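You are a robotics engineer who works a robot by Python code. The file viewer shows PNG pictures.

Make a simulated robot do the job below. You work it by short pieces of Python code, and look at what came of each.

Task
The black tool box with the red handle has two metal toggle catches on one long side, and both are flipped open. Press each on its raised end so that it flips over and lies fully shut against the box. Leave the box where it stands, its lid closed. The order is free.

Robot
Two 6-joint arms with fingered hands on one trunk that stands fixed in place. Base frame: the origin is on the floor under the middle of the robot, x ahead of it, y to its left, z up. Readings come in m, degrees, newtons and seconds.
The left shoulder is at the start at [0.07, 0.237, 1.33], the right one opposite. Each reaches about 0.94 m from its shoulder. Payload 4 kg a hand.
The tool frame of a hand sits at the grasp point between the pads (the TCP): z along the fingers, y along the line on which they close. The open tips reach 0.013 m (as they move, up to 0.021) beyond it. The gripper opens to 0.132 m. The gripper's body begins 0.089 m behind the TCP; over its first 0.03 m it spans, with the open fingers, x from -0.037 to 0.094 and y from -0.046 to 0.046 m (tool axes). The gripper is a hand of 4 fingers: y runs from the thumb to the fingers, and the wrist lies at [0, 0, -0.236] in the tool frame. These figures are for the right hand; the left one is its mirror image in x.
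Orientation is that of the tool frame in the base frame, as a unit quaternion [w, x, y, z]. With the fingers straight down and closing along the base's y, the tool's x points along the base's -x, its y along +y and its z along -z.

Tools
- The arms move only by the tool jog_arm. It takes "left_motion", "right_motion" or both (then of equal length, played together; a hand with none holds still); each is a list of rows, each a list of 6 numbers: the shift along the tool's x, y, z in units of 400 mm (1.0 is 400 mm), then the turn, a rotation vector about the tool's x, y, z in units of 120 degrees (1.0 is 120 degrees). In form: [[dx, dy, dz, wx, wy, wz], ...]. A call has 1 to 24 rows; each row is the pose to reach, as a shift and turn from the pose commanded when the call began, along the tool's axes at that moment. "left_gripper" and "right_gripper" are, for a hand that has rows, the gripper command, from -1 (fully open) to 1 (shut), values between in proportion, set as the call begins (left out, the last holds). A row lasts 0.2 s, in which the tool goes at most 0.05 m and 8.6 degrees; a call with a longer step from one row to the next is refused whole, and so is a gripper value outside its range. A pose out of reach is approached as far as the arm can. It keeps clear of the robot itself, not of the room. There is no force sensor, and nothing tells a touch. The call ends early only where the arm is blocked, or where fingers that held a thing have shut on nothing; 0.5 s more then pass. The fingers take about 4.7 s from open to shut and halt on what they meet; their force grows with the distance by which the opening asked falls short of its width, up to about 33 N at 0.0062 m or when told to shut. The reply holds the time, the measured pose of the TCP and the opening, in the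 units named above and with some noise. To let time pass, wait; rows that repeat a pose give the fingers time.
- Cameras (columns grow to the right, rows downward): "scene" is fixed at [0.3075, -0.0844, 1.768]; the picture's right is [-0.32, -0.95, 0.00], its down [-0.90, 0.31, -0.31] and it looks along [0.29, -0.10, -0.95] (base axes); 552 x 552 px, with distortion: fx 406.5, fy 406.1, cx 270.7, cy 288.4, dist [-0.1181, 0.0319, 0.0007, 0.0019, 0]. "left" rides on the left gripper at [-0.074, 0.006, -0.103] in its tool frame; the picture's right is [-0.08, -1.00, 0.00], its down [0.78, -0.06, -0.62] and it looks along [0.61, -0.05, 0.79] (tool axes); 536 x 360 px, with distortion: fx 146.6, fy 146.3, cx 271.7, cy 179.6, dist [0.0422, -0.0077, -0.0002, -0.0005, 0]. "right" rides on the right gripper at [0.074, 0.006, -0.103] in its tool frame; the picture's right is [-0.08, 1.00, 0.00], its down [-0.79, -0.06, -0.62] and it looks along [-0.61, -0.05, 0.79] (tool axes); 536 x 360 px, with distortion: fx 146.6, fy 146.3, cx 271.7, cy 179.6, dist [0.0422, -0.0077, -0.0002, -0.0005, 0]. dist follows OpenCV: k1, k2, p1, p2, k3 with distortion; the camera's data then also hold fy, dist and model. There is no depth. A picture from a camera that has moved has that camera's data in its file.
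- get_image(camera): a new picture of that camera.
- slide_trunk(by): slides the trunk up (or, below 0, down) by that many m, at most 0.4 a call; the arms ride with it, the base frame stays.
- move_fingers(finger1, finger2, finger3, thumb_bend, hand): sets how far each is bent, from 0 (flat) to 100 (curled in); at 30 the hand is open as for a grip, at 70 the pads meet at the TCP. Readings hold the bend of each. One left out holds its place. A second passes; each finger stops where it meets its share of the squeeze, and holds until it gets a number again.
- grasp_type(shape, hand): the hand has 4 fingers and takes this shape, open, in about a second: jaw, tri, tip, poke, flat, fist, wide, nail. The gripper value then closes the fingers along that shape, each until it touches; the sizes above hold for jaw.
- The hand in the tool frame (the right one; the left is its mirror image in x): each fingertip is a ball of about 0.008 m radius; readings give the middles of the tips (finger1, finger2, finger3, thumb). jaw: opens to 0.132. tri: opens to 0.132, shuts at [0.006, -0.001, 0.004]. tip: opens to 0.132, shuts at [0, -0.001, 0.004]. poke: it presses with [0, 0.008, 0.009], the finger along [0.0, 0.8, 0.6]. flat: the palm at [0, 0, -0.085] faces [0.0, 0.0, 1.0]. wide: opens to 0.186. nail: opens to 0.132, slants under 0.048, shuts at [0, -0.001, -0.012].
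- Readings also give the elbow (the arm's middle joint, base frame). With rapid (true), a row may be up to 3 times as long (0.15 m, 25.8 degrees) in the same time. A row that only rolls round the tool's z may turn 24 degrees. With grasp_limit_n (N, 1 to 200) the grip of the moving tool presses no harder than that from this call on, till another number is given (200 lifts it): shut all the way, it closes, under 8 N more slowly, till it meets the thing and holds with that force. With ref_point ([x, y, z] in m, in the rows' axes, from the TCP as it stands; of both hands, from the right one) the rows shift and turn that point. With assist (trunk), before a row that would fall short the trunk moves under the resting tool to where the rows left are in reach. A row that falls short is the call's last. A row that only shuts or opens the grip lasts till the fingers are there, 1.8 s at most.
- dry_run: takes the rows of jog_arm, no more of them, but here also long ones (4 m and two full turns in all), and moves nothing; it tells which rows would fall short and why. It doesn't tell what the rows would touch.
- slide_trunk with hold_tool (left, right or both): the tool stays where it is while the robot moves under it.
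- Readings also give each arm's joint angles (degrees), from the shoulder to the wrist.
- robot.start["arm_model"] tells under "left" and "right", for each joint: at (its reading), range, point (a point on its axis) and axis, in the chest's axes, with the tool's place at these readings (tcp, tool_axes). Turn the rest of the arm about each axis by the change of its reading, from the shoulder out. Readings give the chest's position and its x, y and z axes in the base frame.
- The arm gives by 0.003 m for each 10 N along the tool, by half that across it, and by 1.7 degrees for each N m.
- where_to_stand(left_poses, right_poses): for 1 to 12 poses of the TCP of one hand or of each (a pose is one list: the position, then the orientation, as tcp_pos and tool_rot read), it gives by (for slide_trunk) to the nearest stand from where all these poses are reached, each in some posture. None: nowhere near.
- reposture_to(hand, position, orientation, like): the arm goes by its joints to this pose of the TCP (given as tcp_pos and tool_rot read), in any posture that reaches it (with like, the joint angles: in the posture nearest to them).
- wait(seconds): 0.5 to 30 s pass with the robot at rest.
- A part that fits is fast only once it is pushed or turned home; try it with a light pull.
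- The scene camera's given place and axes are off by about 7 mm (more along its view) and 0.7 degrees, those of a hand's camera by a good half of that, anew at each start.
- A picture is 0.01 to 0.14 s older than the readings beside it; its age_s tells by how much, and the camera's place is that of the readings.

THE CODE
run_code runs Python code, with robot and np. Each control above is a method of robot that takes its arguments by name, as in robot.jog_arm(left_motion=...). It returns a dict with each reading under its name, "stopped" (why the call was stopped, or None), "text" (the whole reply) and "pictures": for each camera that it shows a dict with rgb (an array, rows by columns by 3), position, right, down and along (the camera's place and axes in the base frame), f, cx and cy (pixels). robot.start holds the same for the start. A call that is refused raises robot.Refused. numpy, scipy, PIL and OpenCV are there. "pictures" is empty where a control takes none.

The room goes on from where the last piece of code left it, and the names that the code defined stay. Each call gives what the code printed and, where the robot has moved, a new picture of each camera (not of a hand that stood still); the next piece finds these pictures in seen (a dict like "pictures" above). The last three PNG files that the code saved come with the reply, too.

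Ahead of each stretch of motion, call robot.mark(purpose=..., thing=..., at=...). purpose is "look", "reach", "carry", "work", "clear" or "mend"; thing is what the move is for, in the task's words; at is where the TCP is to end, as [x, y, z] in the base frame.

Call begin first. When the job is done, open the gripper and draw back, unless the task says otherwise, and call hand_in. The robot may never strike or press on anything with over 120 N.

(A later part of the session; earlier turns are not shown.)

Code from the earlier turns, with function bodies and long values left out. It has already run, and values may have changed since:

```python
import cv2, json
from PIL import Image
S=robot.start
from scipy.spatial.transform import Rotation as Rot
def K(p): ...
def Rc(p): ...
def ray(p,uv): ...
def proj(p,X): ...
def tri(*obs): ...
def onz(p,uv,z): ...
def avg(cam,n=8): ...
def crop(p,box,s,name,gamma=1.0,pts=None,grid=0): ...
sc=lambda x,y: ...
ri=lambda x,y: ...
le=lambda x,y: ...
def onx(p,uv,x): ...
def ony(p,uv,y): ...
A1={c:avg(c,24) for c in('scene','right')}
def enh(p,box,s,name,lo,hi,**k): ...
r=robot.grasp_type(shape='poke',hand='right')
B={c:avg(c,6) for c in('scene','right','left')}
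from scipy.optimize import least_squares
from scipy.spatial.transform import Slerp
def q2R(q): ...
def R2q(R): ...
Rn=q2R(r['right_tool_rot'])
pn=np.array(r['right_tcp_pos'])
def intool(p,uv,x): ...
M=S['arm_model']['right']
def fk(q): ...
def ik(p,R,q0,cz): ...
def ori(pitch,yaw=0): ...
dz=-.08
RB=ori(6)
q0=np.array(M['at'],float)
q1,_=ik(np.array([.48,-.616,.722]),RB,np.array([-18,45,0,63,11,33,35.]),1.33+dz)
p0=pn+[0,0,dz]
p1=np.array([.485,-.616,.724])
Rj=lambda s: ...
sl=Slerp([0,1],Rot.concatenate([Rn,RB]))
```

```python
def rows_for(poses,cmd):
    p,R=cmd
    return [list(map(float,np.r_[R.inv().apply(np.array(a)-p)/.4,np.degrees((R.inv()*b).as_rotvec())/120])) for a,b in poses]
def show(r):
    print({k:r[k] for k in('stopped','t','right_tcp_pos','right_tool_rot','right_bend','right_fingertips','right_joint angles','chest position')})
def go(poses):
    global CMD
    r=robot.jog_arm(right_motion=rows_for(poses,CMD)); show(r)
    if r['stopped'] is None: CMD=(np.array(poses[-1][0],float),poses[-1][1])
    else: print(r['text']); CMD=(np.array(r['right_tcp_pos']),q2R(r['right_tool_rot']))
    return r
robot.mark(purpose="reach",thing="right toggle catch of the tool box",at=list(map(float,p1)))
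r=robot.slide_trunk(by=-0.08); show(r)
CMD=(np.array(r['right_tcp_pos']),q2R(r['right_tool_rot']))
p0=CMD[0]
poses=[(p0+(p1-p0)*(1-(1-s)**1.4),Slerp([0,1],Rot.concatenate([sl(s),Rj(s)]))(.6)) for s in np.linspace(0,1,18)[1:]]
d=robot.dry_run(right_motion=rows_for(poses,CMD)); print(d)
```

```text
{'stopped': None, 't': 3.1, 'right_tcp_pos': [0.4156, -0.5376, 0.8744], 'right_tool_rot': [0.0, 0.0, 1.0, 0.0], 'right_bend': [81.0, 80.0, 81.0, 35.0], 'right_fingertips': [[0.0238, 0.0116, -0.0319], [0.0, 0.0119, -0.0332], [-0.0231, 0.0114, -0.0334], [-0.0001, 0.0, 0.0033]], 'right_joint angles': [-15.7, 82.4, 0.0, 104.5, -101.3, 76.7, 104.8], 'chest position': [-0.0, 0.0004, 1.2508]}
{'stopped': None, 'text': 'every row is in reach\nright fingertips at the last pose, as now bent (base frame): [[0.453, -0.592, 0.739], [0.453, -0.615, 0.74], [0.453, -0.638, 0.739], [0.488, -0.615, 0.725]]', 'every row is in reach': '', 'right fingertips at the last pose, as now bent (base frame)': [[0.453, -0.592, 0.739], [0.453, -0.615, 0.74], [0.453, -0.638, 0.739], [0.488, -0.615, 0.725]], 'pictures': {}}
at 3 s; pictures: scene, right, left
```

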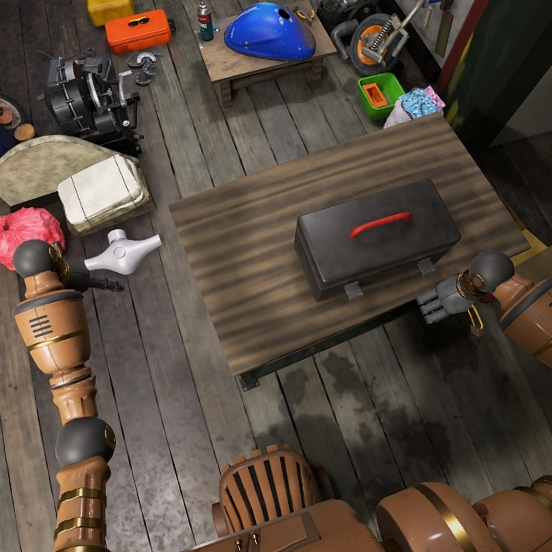

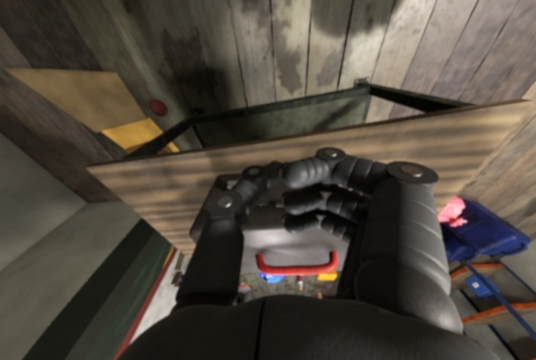

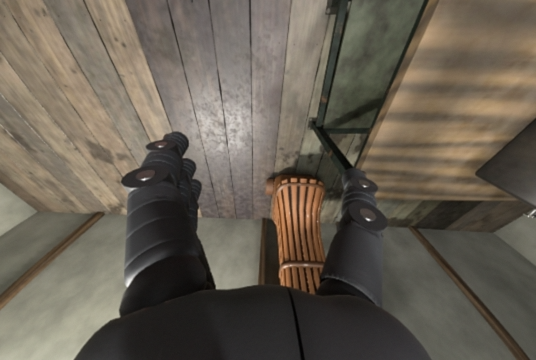

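```python
C={c:avg(c,6) for c in('scene','right','left')}
r=go(poses)
D={c:avg(c,10) for c in('scene','right')}
def cropr(p,box,s,name,**k):
    crop(p,box,s,name,**k); Image.open(name).rotate(90,expand=True).save(name)
def tipW(r,i=3): return np.array(r['right_tcp_pos'])+q2R(r['right_tool_rot']).apply(r['right_fingertips'][i])
pts=[[x,y,z] for y in(-.376,-.416,-.595,-.636) for x,z in((.567,.746),(.529,.747),(.529,.737))]+[tipW(r)]
crop(D['right'],(200,60,380,240),6,'a.png',gamma=.7,pts=pts,grid=10)
cropr(D['right'],(100,0,460,360),3,'b.png',gamma=.7)
crop(D['scene'],(380,230,500,350),8,'c.png',gamma=.7,pts=pts,grid=10)
```

```text
{'stopped': None, 't': 7.0, 'right_tcp_pos': [0.4856, -0.6159, 0.7243], 'right_tool_rot': [0.472, 0.527, 0.525, 0.473], 'right_bend': [81.0, 80.0, 81.0, 35.0], 'right_fingertips': [[0.0238, 0.0116, -0.0319], [0.0, 0.0119, -0.0332], [-0.0231, 0.0114, -0.0334], [-0.0001, 0.0, 0.0033]], 'right_joint angles': [-13.0, 40.3, 0.0, 53.7, 6.7, 41.9, 35.2], 'chest position': [0.0003, 0.0003, 1.2508]}
at 7 s; pictures: scene, right, a.png, b.png, c.png
```

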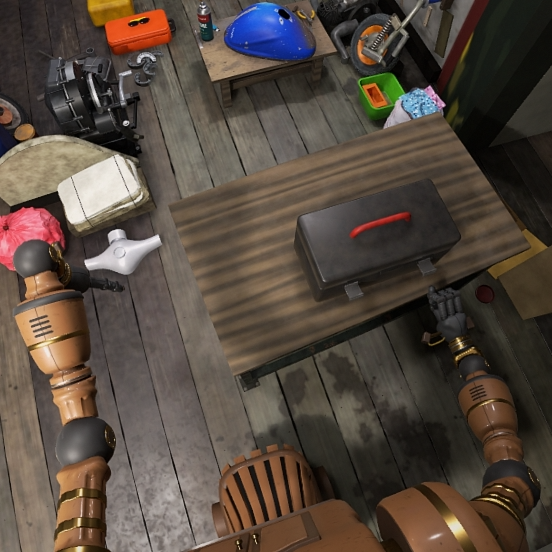

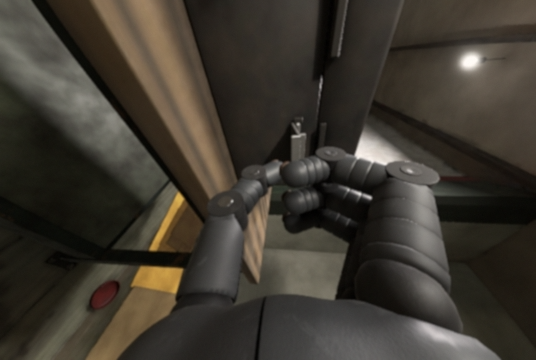

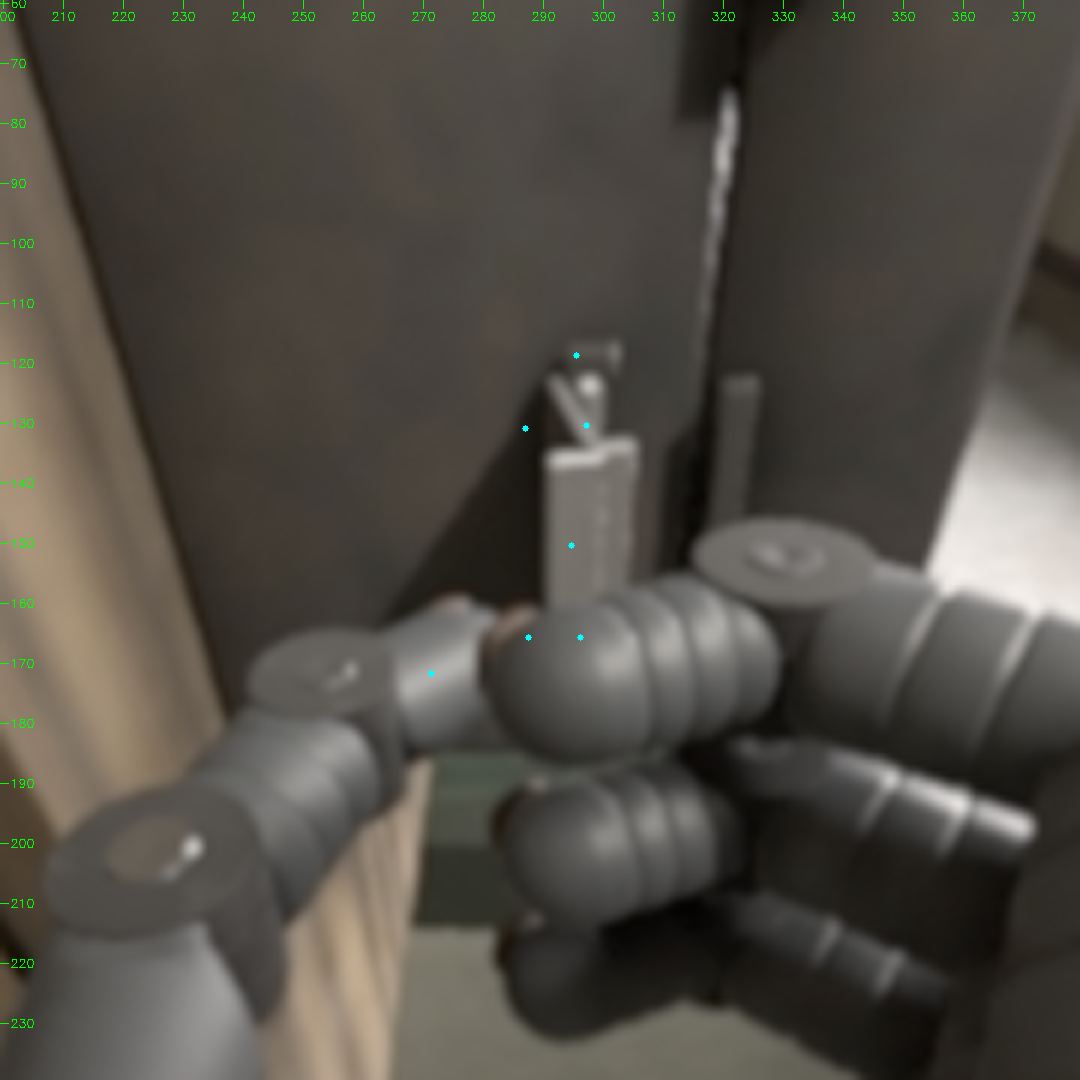

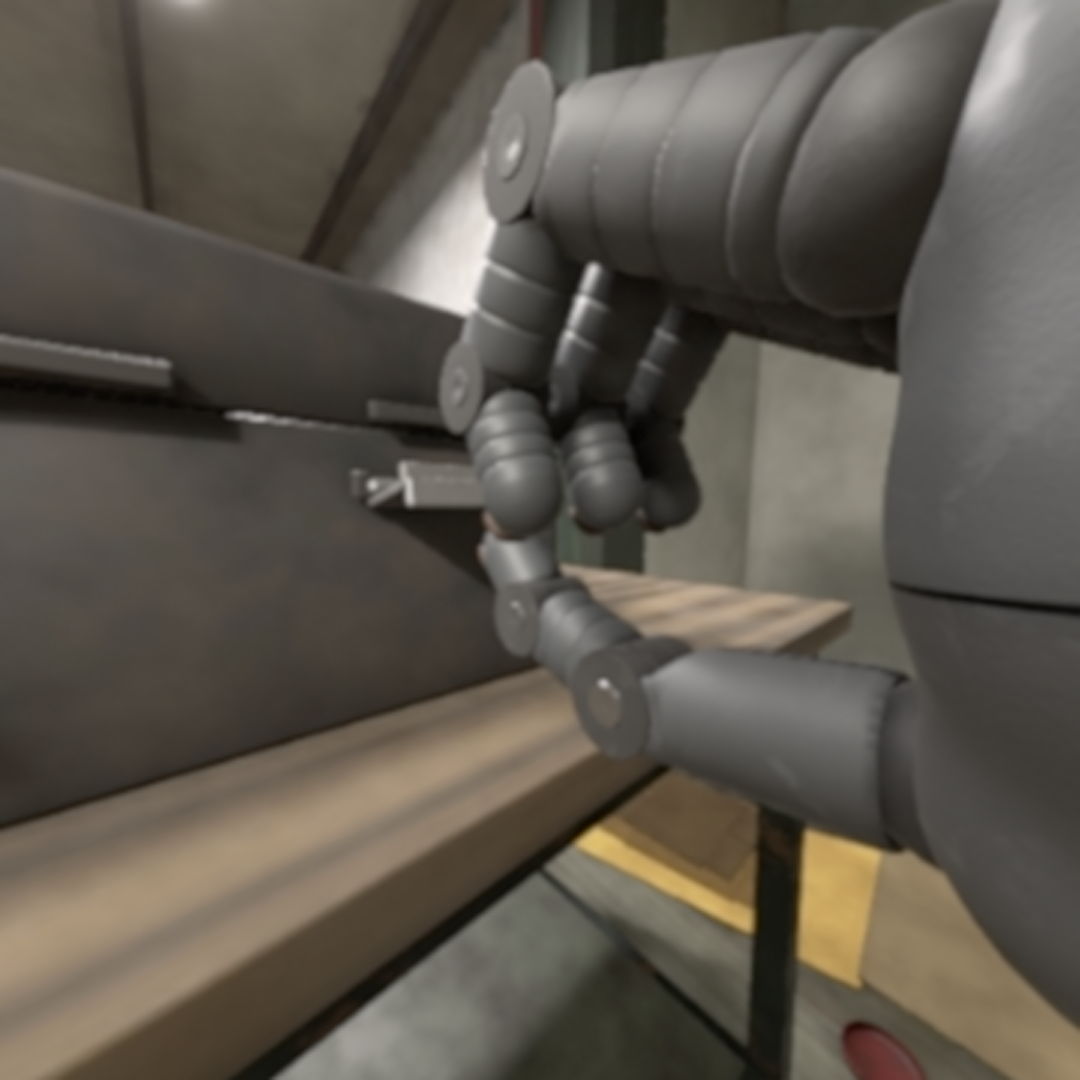

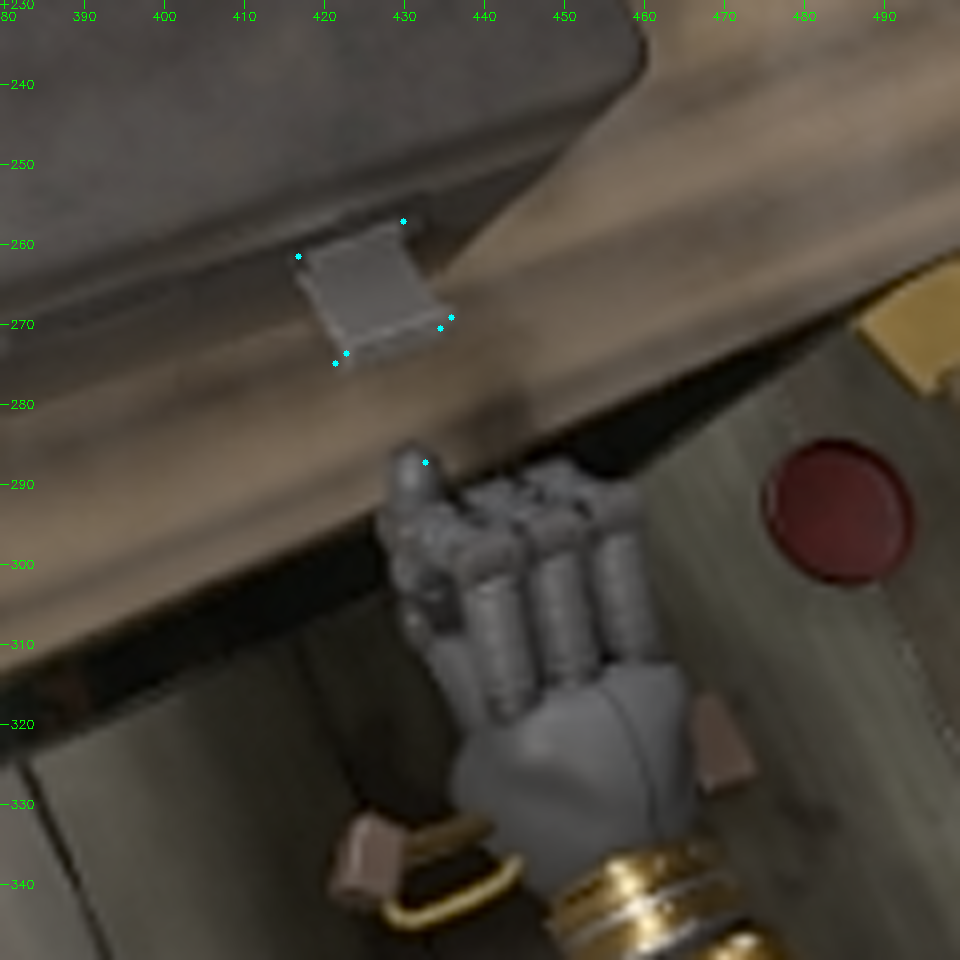

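```python
crop(D['right'],(255,108,335,192),12,'a.png',gamma=.7,grid=5)
crop(A1['right'],(228,152,262,190),26,'b.png',gamma=.7,grid=2)
crop(D['scene'],(410,250,445,295),22,'c.png',gamma=.7,grid=2)
```

```text
at 7 s; pictures: a.png, b.png, c.png
```

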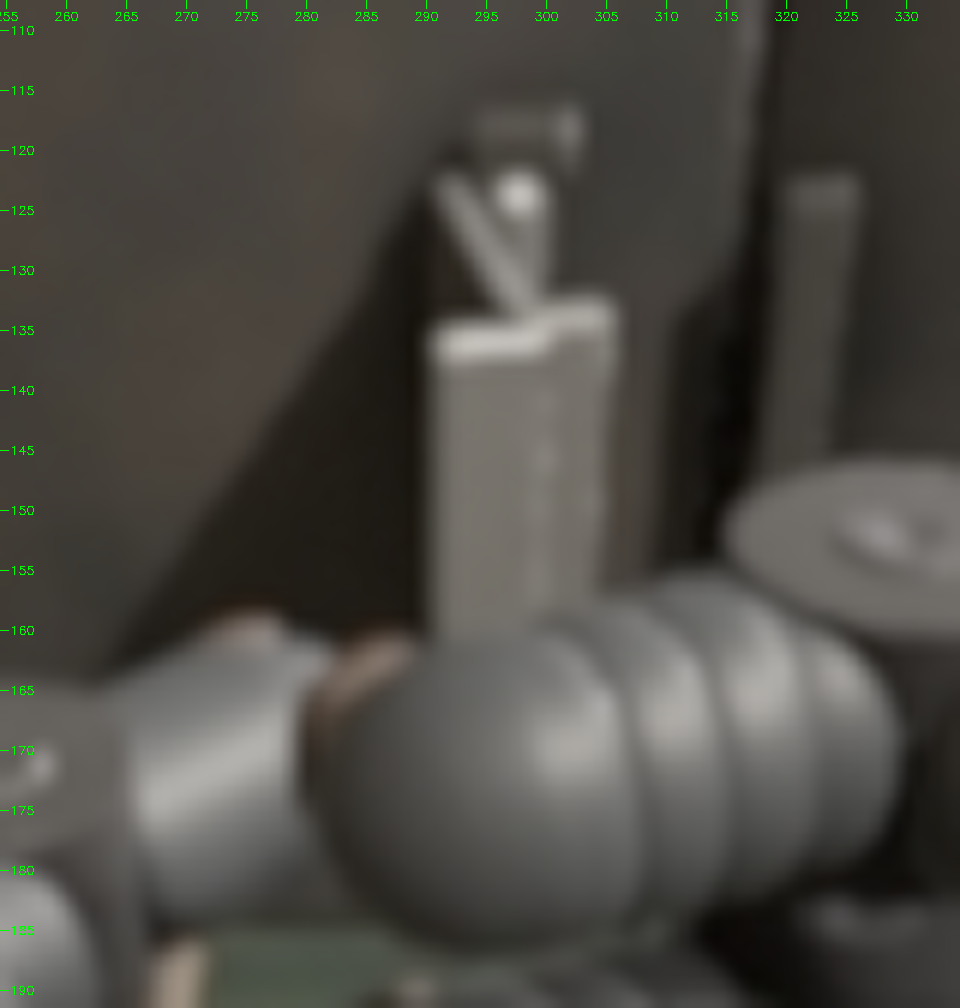

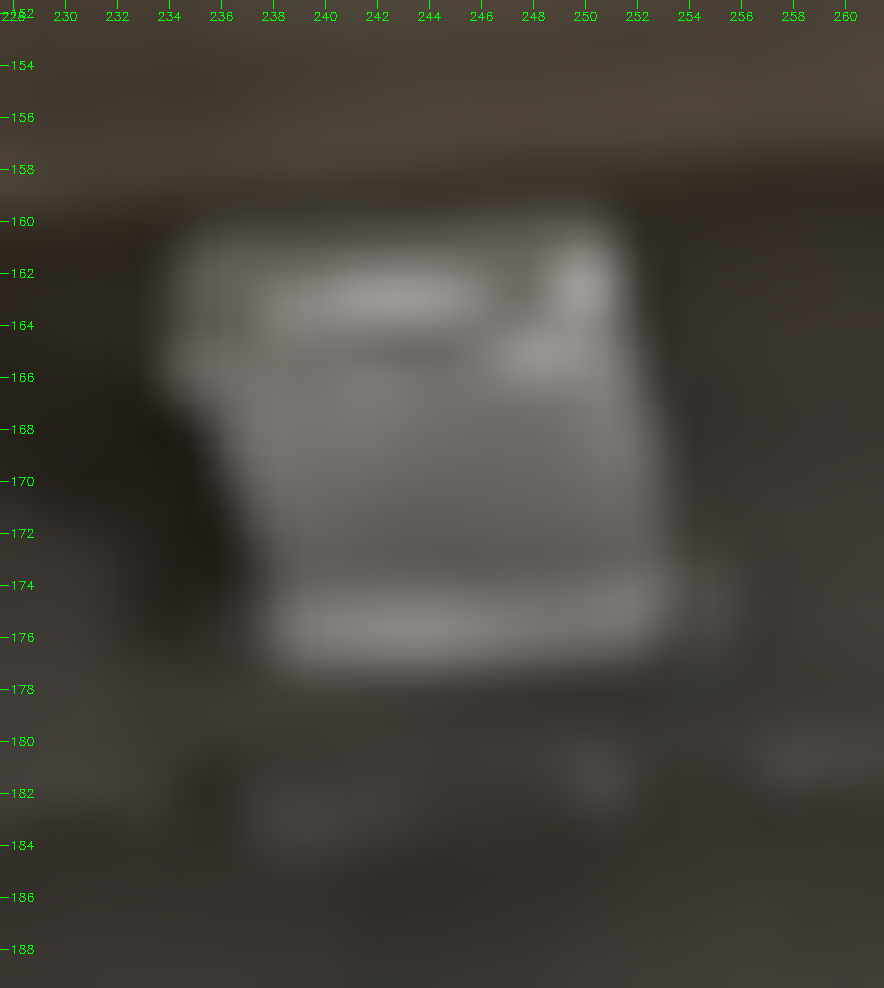

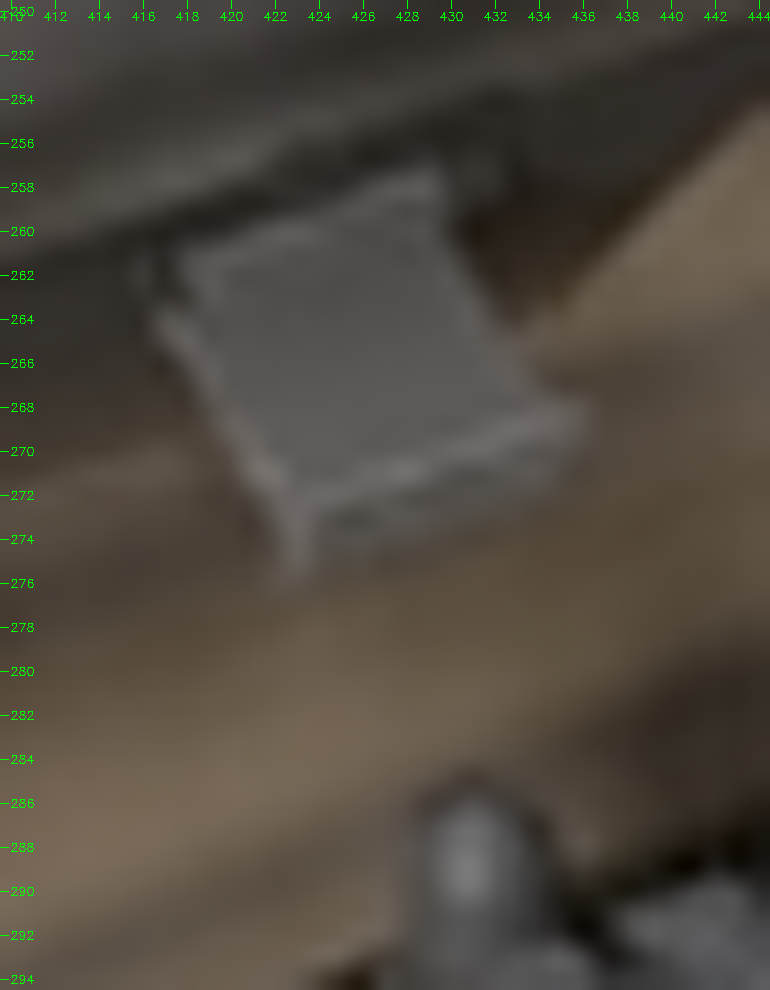

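```python
AR,DR,SS,CR=A1['right'],D['right'],D['scene'],C['right']
obs={'hingeRl':[('r',DR,(297.7,123.7)),('r',AR,(252.7,175.2)),('s',SS,(418.0,261.7))],
'hingeRr':[('r',AR,(238,176)),('s',SS,(429.6,257.9))],
'hookRl':[('r',DR,(305.7,133.7)),('r',AR,(251.3,165)),('s',SS,(423.2,272.2))],
'hookRr':[('r',AR,(233.8,166)),('s',SS,(436,268.3))],
'tabRl':[('r',DR,(290.2,137.5)),('r',AR,(251,159.8)),('s',SS,(422.6,276))],
'tabRr':[('r',AR,(234.5,160.5)),('s',SS,(434.7,271.8))],
'keepRl':[('r',DR,(326,125)),('r',AR,(251.5,181))],
'lipRend':[('r',DR,(339,57)),('r',AR,(274.5,180))],
'hingeLl':[('r',AR,(339.3,168.7)),('s',SS,(344.8,285.5))],
'hingeLr':[('r',AR,(323,170)),('s',SS,(357.3,281.3))],
'tabLl':[('r',AR,(341.7,153)),('s',SS,(349,300.3))],
'tabLr':[('r',AR,(325,154)),('s',SS,(362.3,295.8))],
'tblR':[('r',AR,(112,152)),('r',CR,(86,165)),('r',DR,(259,282)),('s',SS,(531,247))],
'tblL':[('r',AR,(487,93)),('r',CR,(528,100)),('s',SS,(234,375))]}
known=[('r',DR,(274,172.3),tipW(r),1.2),('s',SS,(431.2,287.7),tipW(r),.5),('r',DR,(294,173.5),tipW(r,0),2),('r',DR,(295,201),tipW(r,1),2),('r',DR,(293,221),tipW(r,2),2)]
def corr(p,e):
    q=dict(p);R=Rc(p);q['position']=p['position']+R@e[:3];R2=R@Rot.from_rotvec(e[3:]).as_matrix();q['right'],q['down'],q['along']=R2.T;return q
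def BA():
    names=list(obs);X0=np.array([tri(*[(p,uv) for _,p,uv in obs[n]])[0] for n in names])
    def f(v):
        E={'r':v[:6],'s':v[6:12]};X=v[12:].reshape(-1,3)
        res=[v[:3]/.0025,v[3:6]/.005,v[6:9]/.006,v[9:12]/.008]
        for n,x in zip(names,X):
            for c,p,uv in obs[n]: res.append((proj(corr(p,E[c]),x)[0]-uv)/(1.2 if n[:3] in('tbl','lip') else .5))
        for c,p,uv,x,s in known: res.append((proj(corr(p,E[c]),x)[0]-uv)/s)
        return np.concatenate(res)
    s=least_squares(f,np.r_[np.zeros(12),X0.ravel()],x_scale=.003);sd=np.sqrt(np.diag(np.linalg.inv(s.jac.T@s.jac)))
    print(s.x[:12].round(4),np.sqrt(np.mean(s.fun**2)))
    for n,x,e in zip(names,s.x[12:].reshape(-1,3),sd[12:].reshape(-1,3)): print(n,x.round(4),e.round(4))
    return {'r':s.x[:6],'s':s.x[6:12]},dict(zip(names,s.x[12:].reshape(-1,3)))
E,X=BA()
y=X['tabRl'][1]
for n,uv in[('plate root',(291.7,122)),('plate end',(298.5,134)),('tab in',(290.3,134.5)),('tab out',(290.3,137.6)),('tab top',(300,137))]: print(n,ony(corr(DR,E['r']),uv,y))
```

```text
[-0.0032 -0.0007 -0.0001 -0.0024  0.0014  0.0009 -0.0024  0.0012 -0.0071
 -0.0001  0.0029 -0.0091] 0.5720518382443253
hingeRl [ 0.5684 -0.6011  0.7461] [0.0015 0.0011 0.0009]
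hingeRr [ 0.568  -0.64    0.7463] [0.0025 0.0022 0.0044]
hookRl [ 0.533  -0.5996  0.7528] [0.0013 0.001  0.0008]
hookRr [ 0.5335 -0.642   0.7503] [0.0024 0.0023 0.0047]
tabRl [ 0.5271 -0.6006  0.7373] [0.0013 0.001  0.0008]
tabRr [ 0.529  -0.6432  0.7319] [0.0024 0.0024 0.0051]
keepRl [ 0.5631 -0.602   0.7779] [0.0017 0.0011 0.0009]
lipRend [ 0.5633 -0.5433  0.7799] [0.0034 0.0013 0.0014]
hingeLl [ 0.5644 -0.3805  0.7502] [0.0021 0.0015 0.0031]
hingeLr [ 0.5668 -0.4188  0.7464] [0.0021 0.0014 0.0032]
tabLl [ 0.5251 -0.3792  0.7402] [0.0019 0.0014 0.0032]
tabLr [ 0.5255 -0.4181  0.739 ] [0.0019 0.0013 0.0033]
tblR [ 0.5239 -1.0302  0.6461] [0.0027 0.0066 0.0045]
tblL [ 0.4469 -0.0267  0.6391] [0.003  0.0045 0.005 ]
plate root [ 0.5753 -0.6006  0.7387]
plate end [ 0.5354 -0.6006  0.7457]
tab in [ 0.535  -0.6006  0.7373]
tab out [ 0.5269 -0.6006  0.7373]
tab top [ 0.5275 -0.6006  0.7469]
at 7 s; pictures: none, as the robot has not moved
```

```python
TIP=np.array([0,0.0003,0.003])
def ball(x,y,z): return (np.array([x,y,z])-RB.apply(TIP),RB)
def arc(H,y,a,rad=.040): a=np.radians(a); return ball(H[0]-rad*np.cos(a),y,H[1]+rad*np.sin(a))
HR=(.568,.746);yR=-.621
robot.mark(purpose="work",thing="right toggle catch of the tool box",at=list(map(float,arc(HR,yR,56)[0])))
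poses=[ball(.502,-.618,.7235),ball(.517,-.620,.7235),ball(.529,yR,.7245)]+[arc(HR,yR,a) for a in(-25,-17,-9,-1,7)]
r=go(poses)
def look(box=(200,60,380,240),sb=(380,220,500,340)):
    D={c:avg(c,8) for c in('scene','right')}
    cropr(D['right'],box,6,'a.png',gamma=.7,grid=10)
    crop(D['scene'],sb,8,'b.png',gamma=.7,grid=10)
    return D
F=look()
```

```text
{'stopped': None, 't': 8.8, 'right_tcp_pos': [0.5249, -0.6204, 0.7504], 'right_tool_rot': [0.472, 0.526, 0.526, 0.473], 'right_bend': [81.0, 80.0, 81.0, 34.0], 'right_fingertips': [[0.0238, 0.0116, -0.0319], [0.0, 0.0119, -0.0332], [-0.0231, 0.0114, -0.0334], [0.0001, -0.0002, 0.0039]], 'right_joint angles': [-9.5, 41.7, 0.0, 55.7, 3.7, 37.0, 38.7], 'chest position': [0.0003, 0.0001, 1.2508]}
at 9 s; pictures: scene, right, a.png, b.png
```

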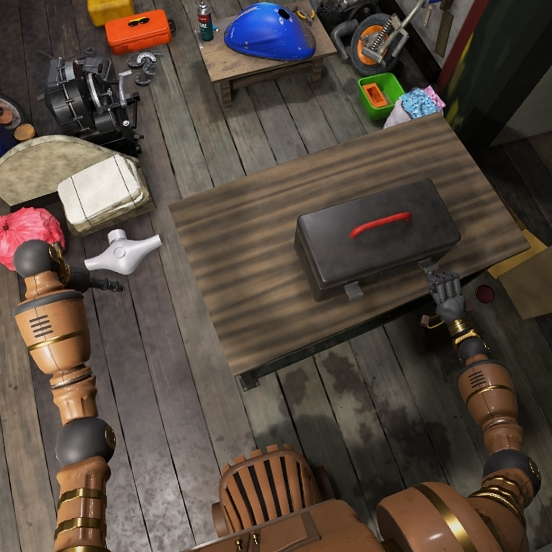

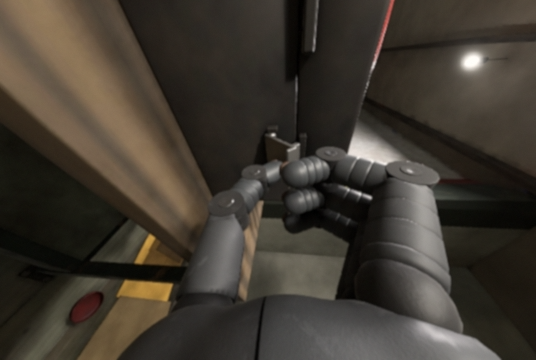

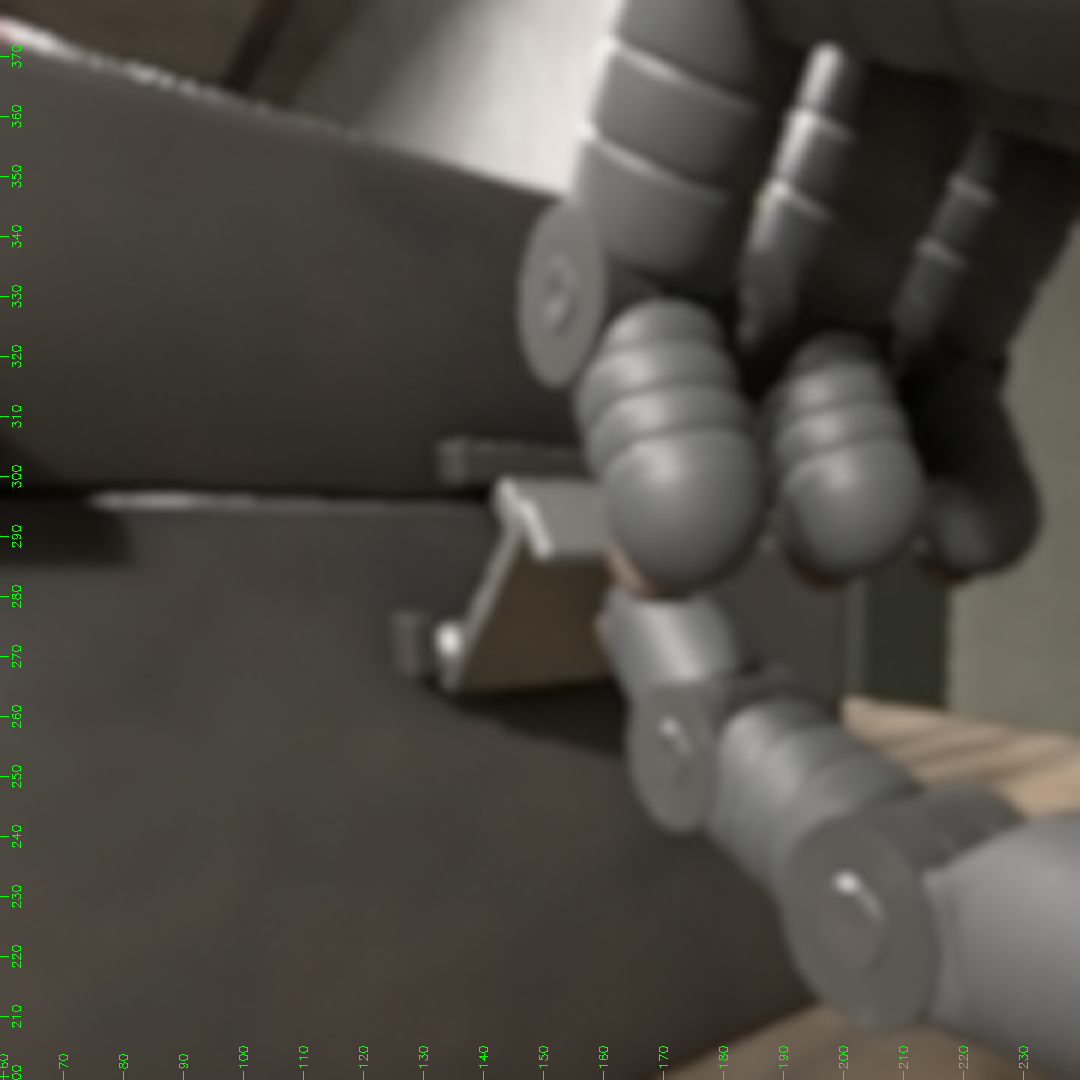

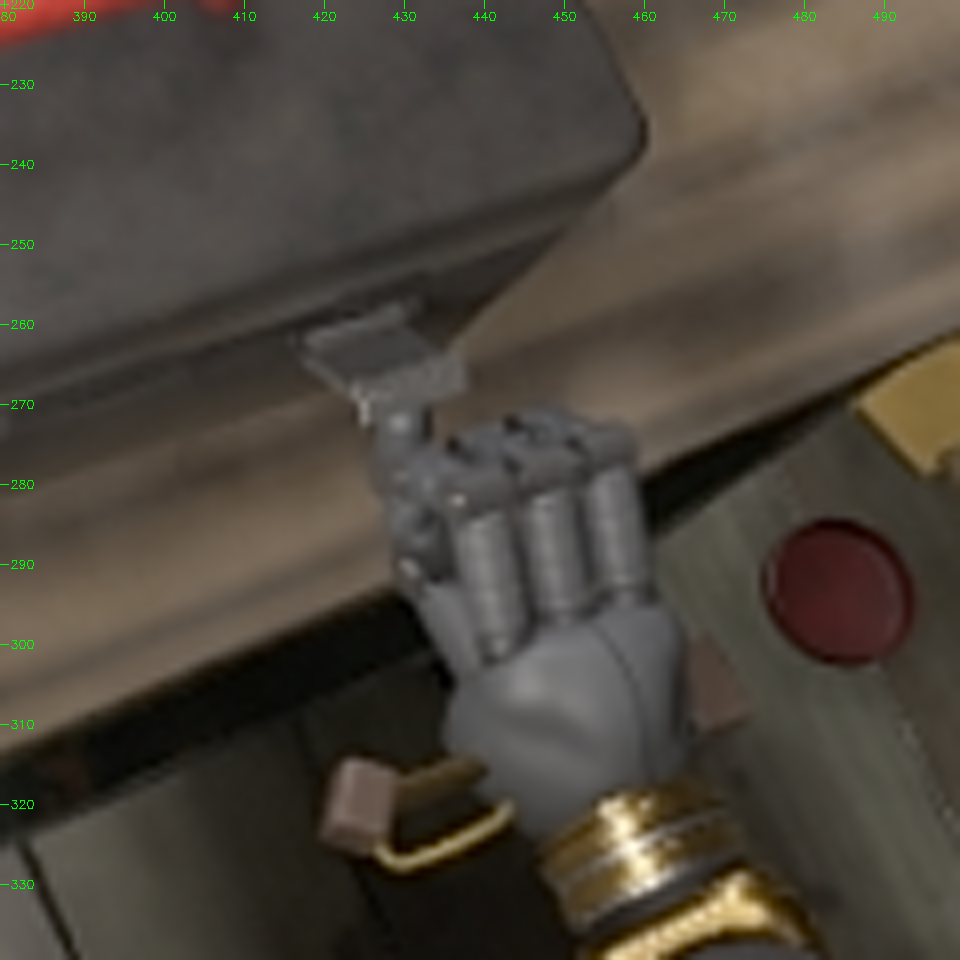

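```python
FR=corr(F['right'],E['r'])
for n,uv in[('hinge',(272.7,134.3)),('tab',(286.5,150.5)),('hook',(299.3,143.5)),('keeper',(306,135.5))]: print(n,ony(FR,uv,-.6008))
r=go([arc(HR,yR,a,rad) for a,rad in((15,.04),(23,.04),(31,.04),(39,.04),(46,.0403),(51,.0406),(55,.041))])
G=look()
```

```text
hinge [ 0.5702 -0.6008  0.7455]
tab [ 0.5338 -0.6008  0.7606]
hook [ 0.5464 -0.6008  0.7714]
keeper [ 0.5637 -0.6008  0.7784]
{'stopped': None, 't': 10.5, 'right_tcp_pos': [0.5412, -0.6196, 0.7786], 'right_tool_rot': [0.472, 0.526, 0.526, 0.473], 'right_bend': [81.0, 80.0, 81.0, 34.0], 'right_fingertips': [[0.0238, 0.0116, -0.0319], [0.0, 0.0119, -0.0332], [-0.0231, 0.0114, -0.0334], [0.0001, -0.0002, 0.0039]], 'right_joint angles': [-11.3, 44.5, 0.0, 61.7, 6.7, 32.2, 38.8], 'chest position': [-0.0, 0.0001, 1.2508]}
at 11 s; pictures: scene, right, a.png, b.png
```

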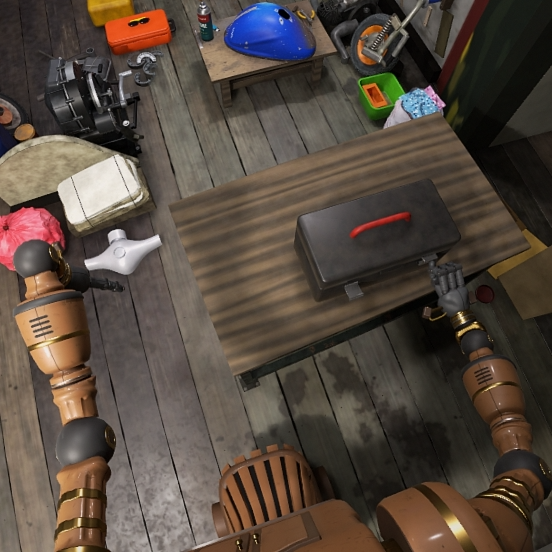

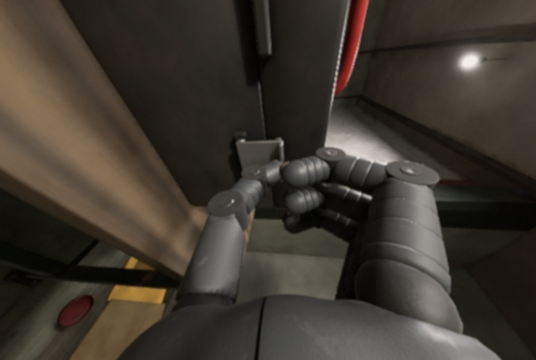

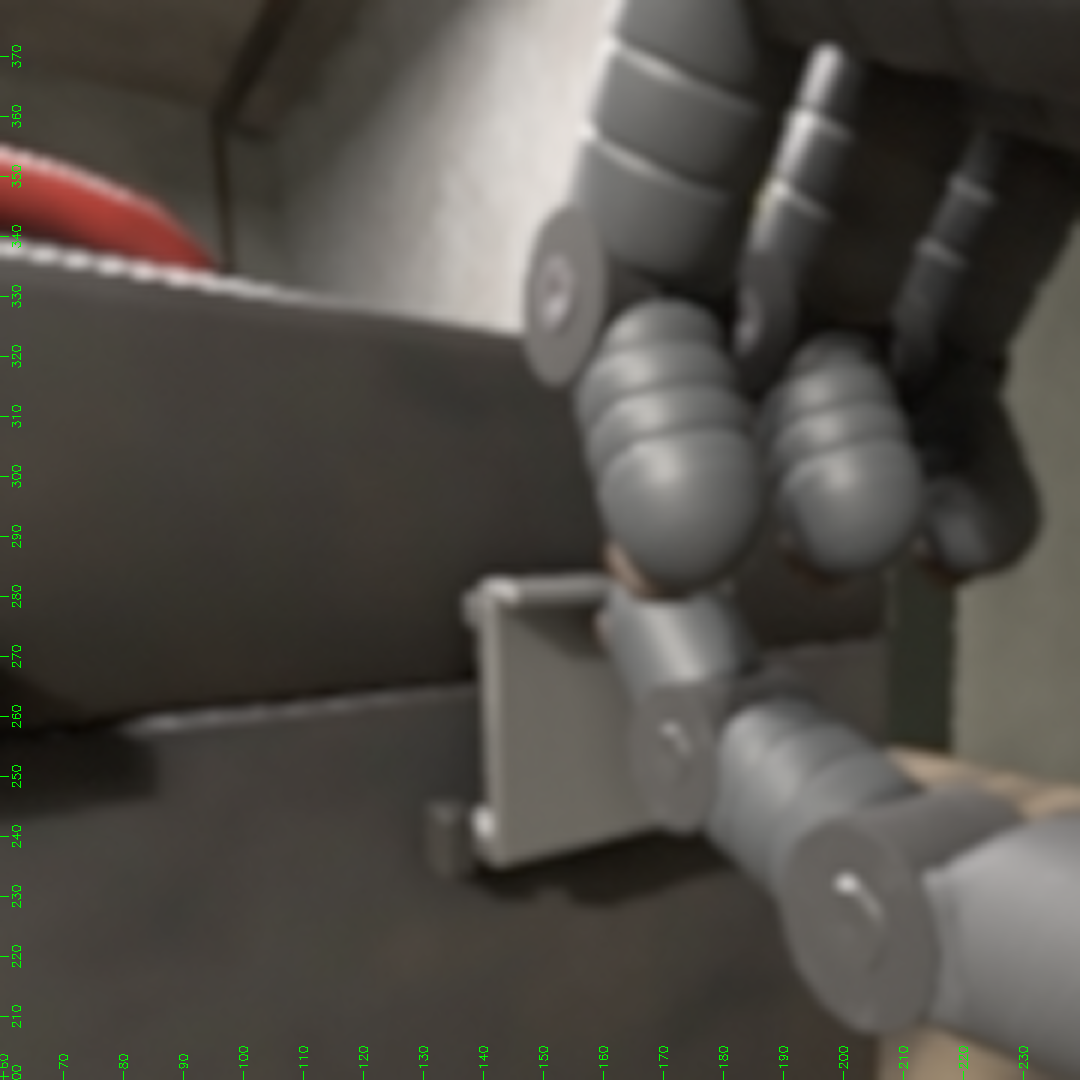

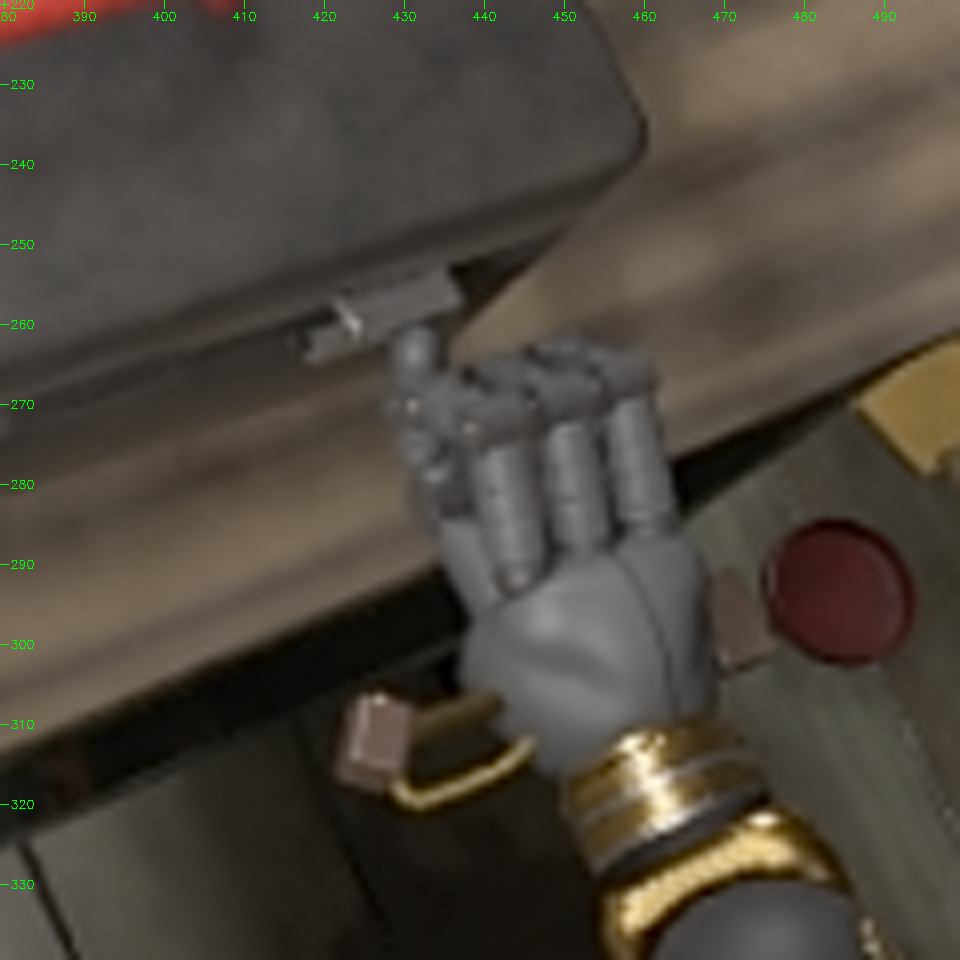

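```python
GR=corr(G['right'],E['r'])
for n,uv in[('hinge',(242,140)),('plate root',(235.5,142.7)),('plate top',(277,141)),('tab',(280.7,145.3)),('hook',(278.3,137))]: print(n,ony(GR,uv,-.6008))
print(tipW(r))
r=go([ball(.547,yR,.7803)])
G2={c:avg(c,8) for c in('scene','right')}
def ref(y): return [[.568,y,.746],[.564,y,.741],[.564,y,.778],[.555,y,.782]]
crop(GR,(225,120,295,175),14,'a.png',gamma=.7,grid=5,pts=ref(-.6008))
crop(corr(G2['right'],E['r']),(225,120,295,175),14,'b.png',gamma=.7,grid=5,pts=ref(-.6008))
def shift(a,b,box):
    g=lambda p: np.asarray(p['rgb'],np.float32)[box[1]:box[3],box[0]:box[2],0].copy()
    return cv2.findTransformECC(g(a),g(b),np.eye(2,3,dtype=np.float32),cv2.MOTION_EUCLIDEAN)[1].round(3)
print(shift(A1['scene'],G2['scene'],(340,205,420,245)))
```

```text
hinge [ 0.5664 -0.6008  0.7462]
plate root [ 0.5607 -0.6008  0.7416]
plate top [ 0.5618 -0.6008  0.7797]
tab [ 0.5528 -0.6008  0.7835]
hook [ 0.5707 -0.6008  0.7802]
[ 0.5450562  -0.61949571  0.77798452]
{'stopped': None, 't': 11.0, 'right_tcp_pos': [0.5415, -0.621, 0.7802], 'right_tool_rot': [0.472, 0.526, 0.526, 0.473], 'right_bend': [81.0, 80.0, 81.0, 34.0], 'right_fingertips': [[0.0238, 0.0116, -0.0319], [0.0, 0.0119, -0.0332], [-0.0231, 0.0114, -0.0334], [-0.0001, -0.0012, 0.0041]], 'right_joint angles': [-10.9, 44.5, 0.0, 61.5, 6.3, 32.1, 39.1], 'chest position': [0.0002, -0.0001, 1.2511]}
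[[ 1.     0.005 -0.174]
 [-0.005  1.    -0.22 ]]
at 11 s; pictures: scene, a.png, b.png
```

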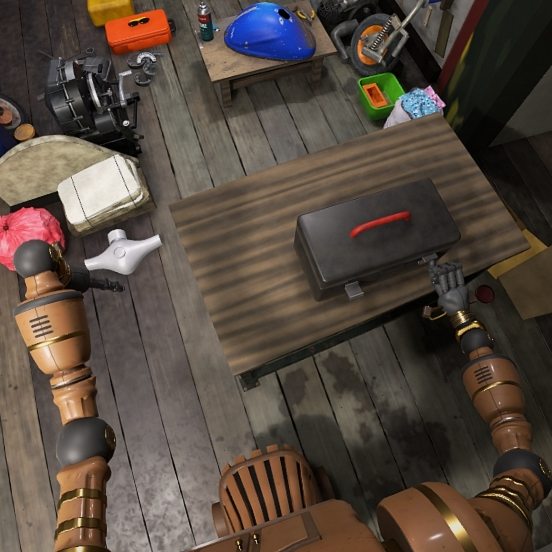

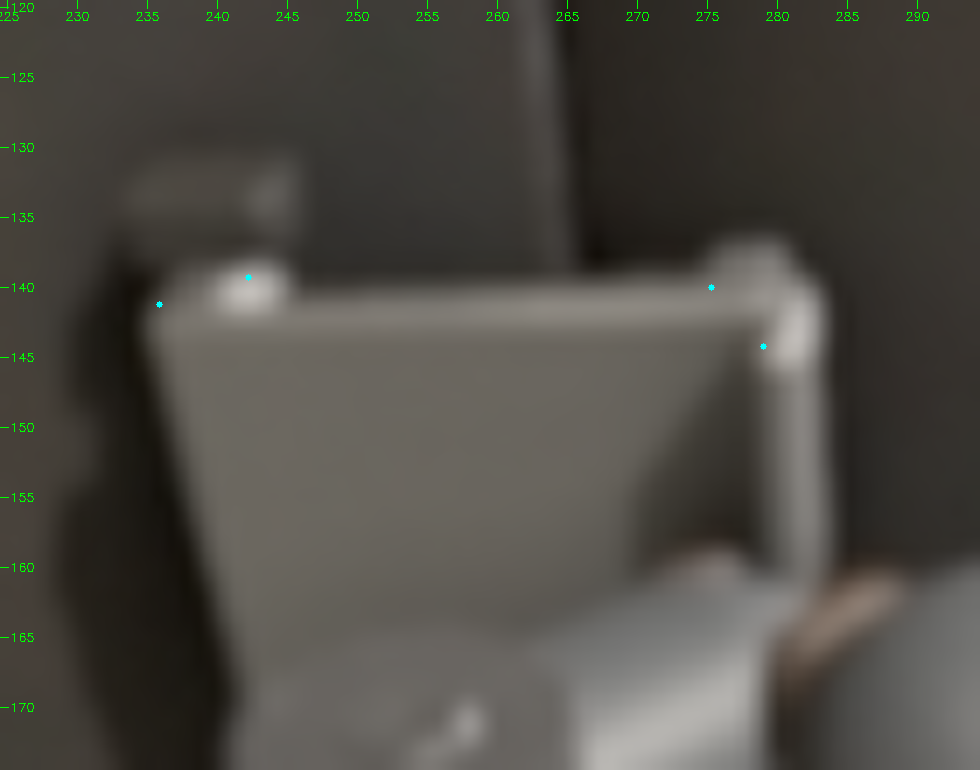

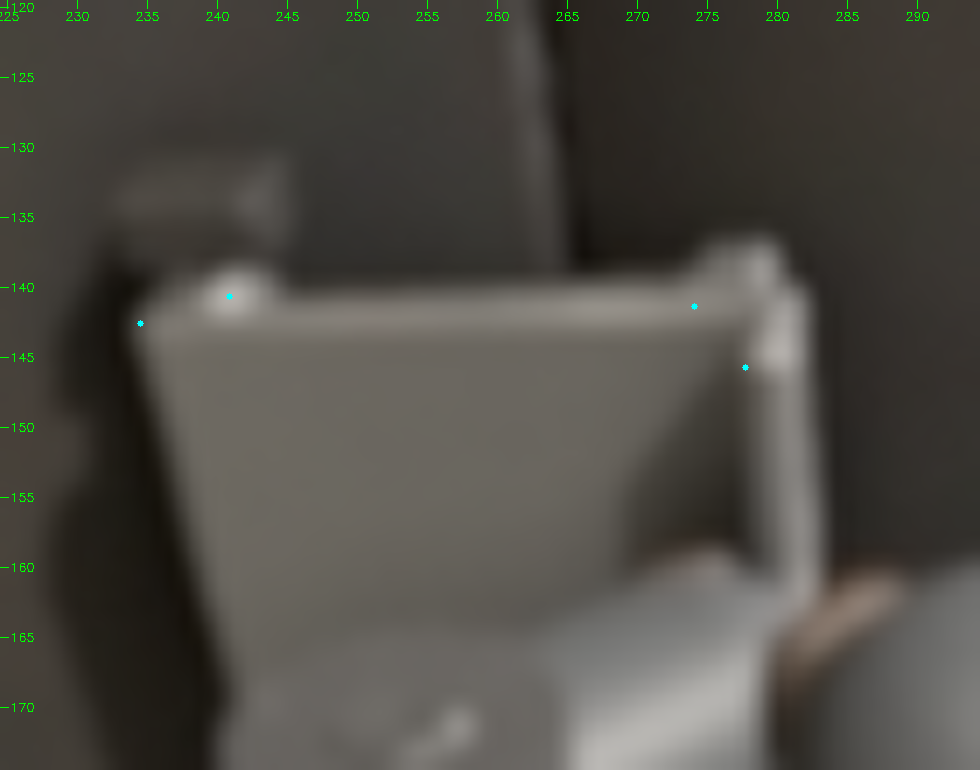

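```python
yL=-.400
robot.mark(purpose="reach",thing="left toggle catch of the tool box",at=list(map(float,ball(.505,yL,.7235)[0])))
cp=np.array([[.547,yR,.7803],[.495,yR+.005,.780],[.478,yL-.02,.7235],[.505,yL,.7235]])
def bez(cp,s): return (1-s)**3*cp[0]+3*s*(1-s)**2*cp[1]+3*s*s*(1-s)*cp[2]+s**3*cp[3]
pp=[bez(cp,s) for s in np.linspace(0,1,12)[1:]]
poses=[ball(*p) for p in pp]
d=robot.dry_run(right_motion=rows_for(poses,CMD)); print(d['text'])
if d['text'].startswith('every row is in reach'):
    r=go(poses)
    Hh=look(sb=(310,230,450,350))
    crop(corr(Hh['right'],E['r']),(255,108,335,192),12,'c.png',gamma=.7,grid=5,pts=[[.567,-.38,.746],[.526,-.38,.7373],[.532,-.38,.7528],[.562,-.38,.778]])
```

```text
every row is in reach
right fingertips at the last pose, as now bent (base frame): [[0.47, -0.376, 0.739], [0.47, -0.399, 0.74], [0.47, -0.422, 0.739], [0.506, -0.399, 0.723]]
{'stopped': None, 't': 13.8, 'right_tcp_pos': [0.5003, -0.3997, 0.7249], 'right_tool_rot': [0.473, 0.526, 0.525, 0.474], 'right_bend': [81.0, 80.0, 81.0, 34.0], 'right_fingertips': [[0.0238, 0.0116, -0.0319], [0.0, 0.0119, -0.0332], [-0.0231, 0.0114, -0.0334], [0.0, -0.0001, 0.0041]], 'right_joint angles': [-21.7, 22.6, 0.0, 83.8, 16.3, 21.5, 6.7], 'chest position': [0.0004, 0.0002, 1.2511]}
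at 14 s; pictures: scene, right, a.png, b.png, c.png
```

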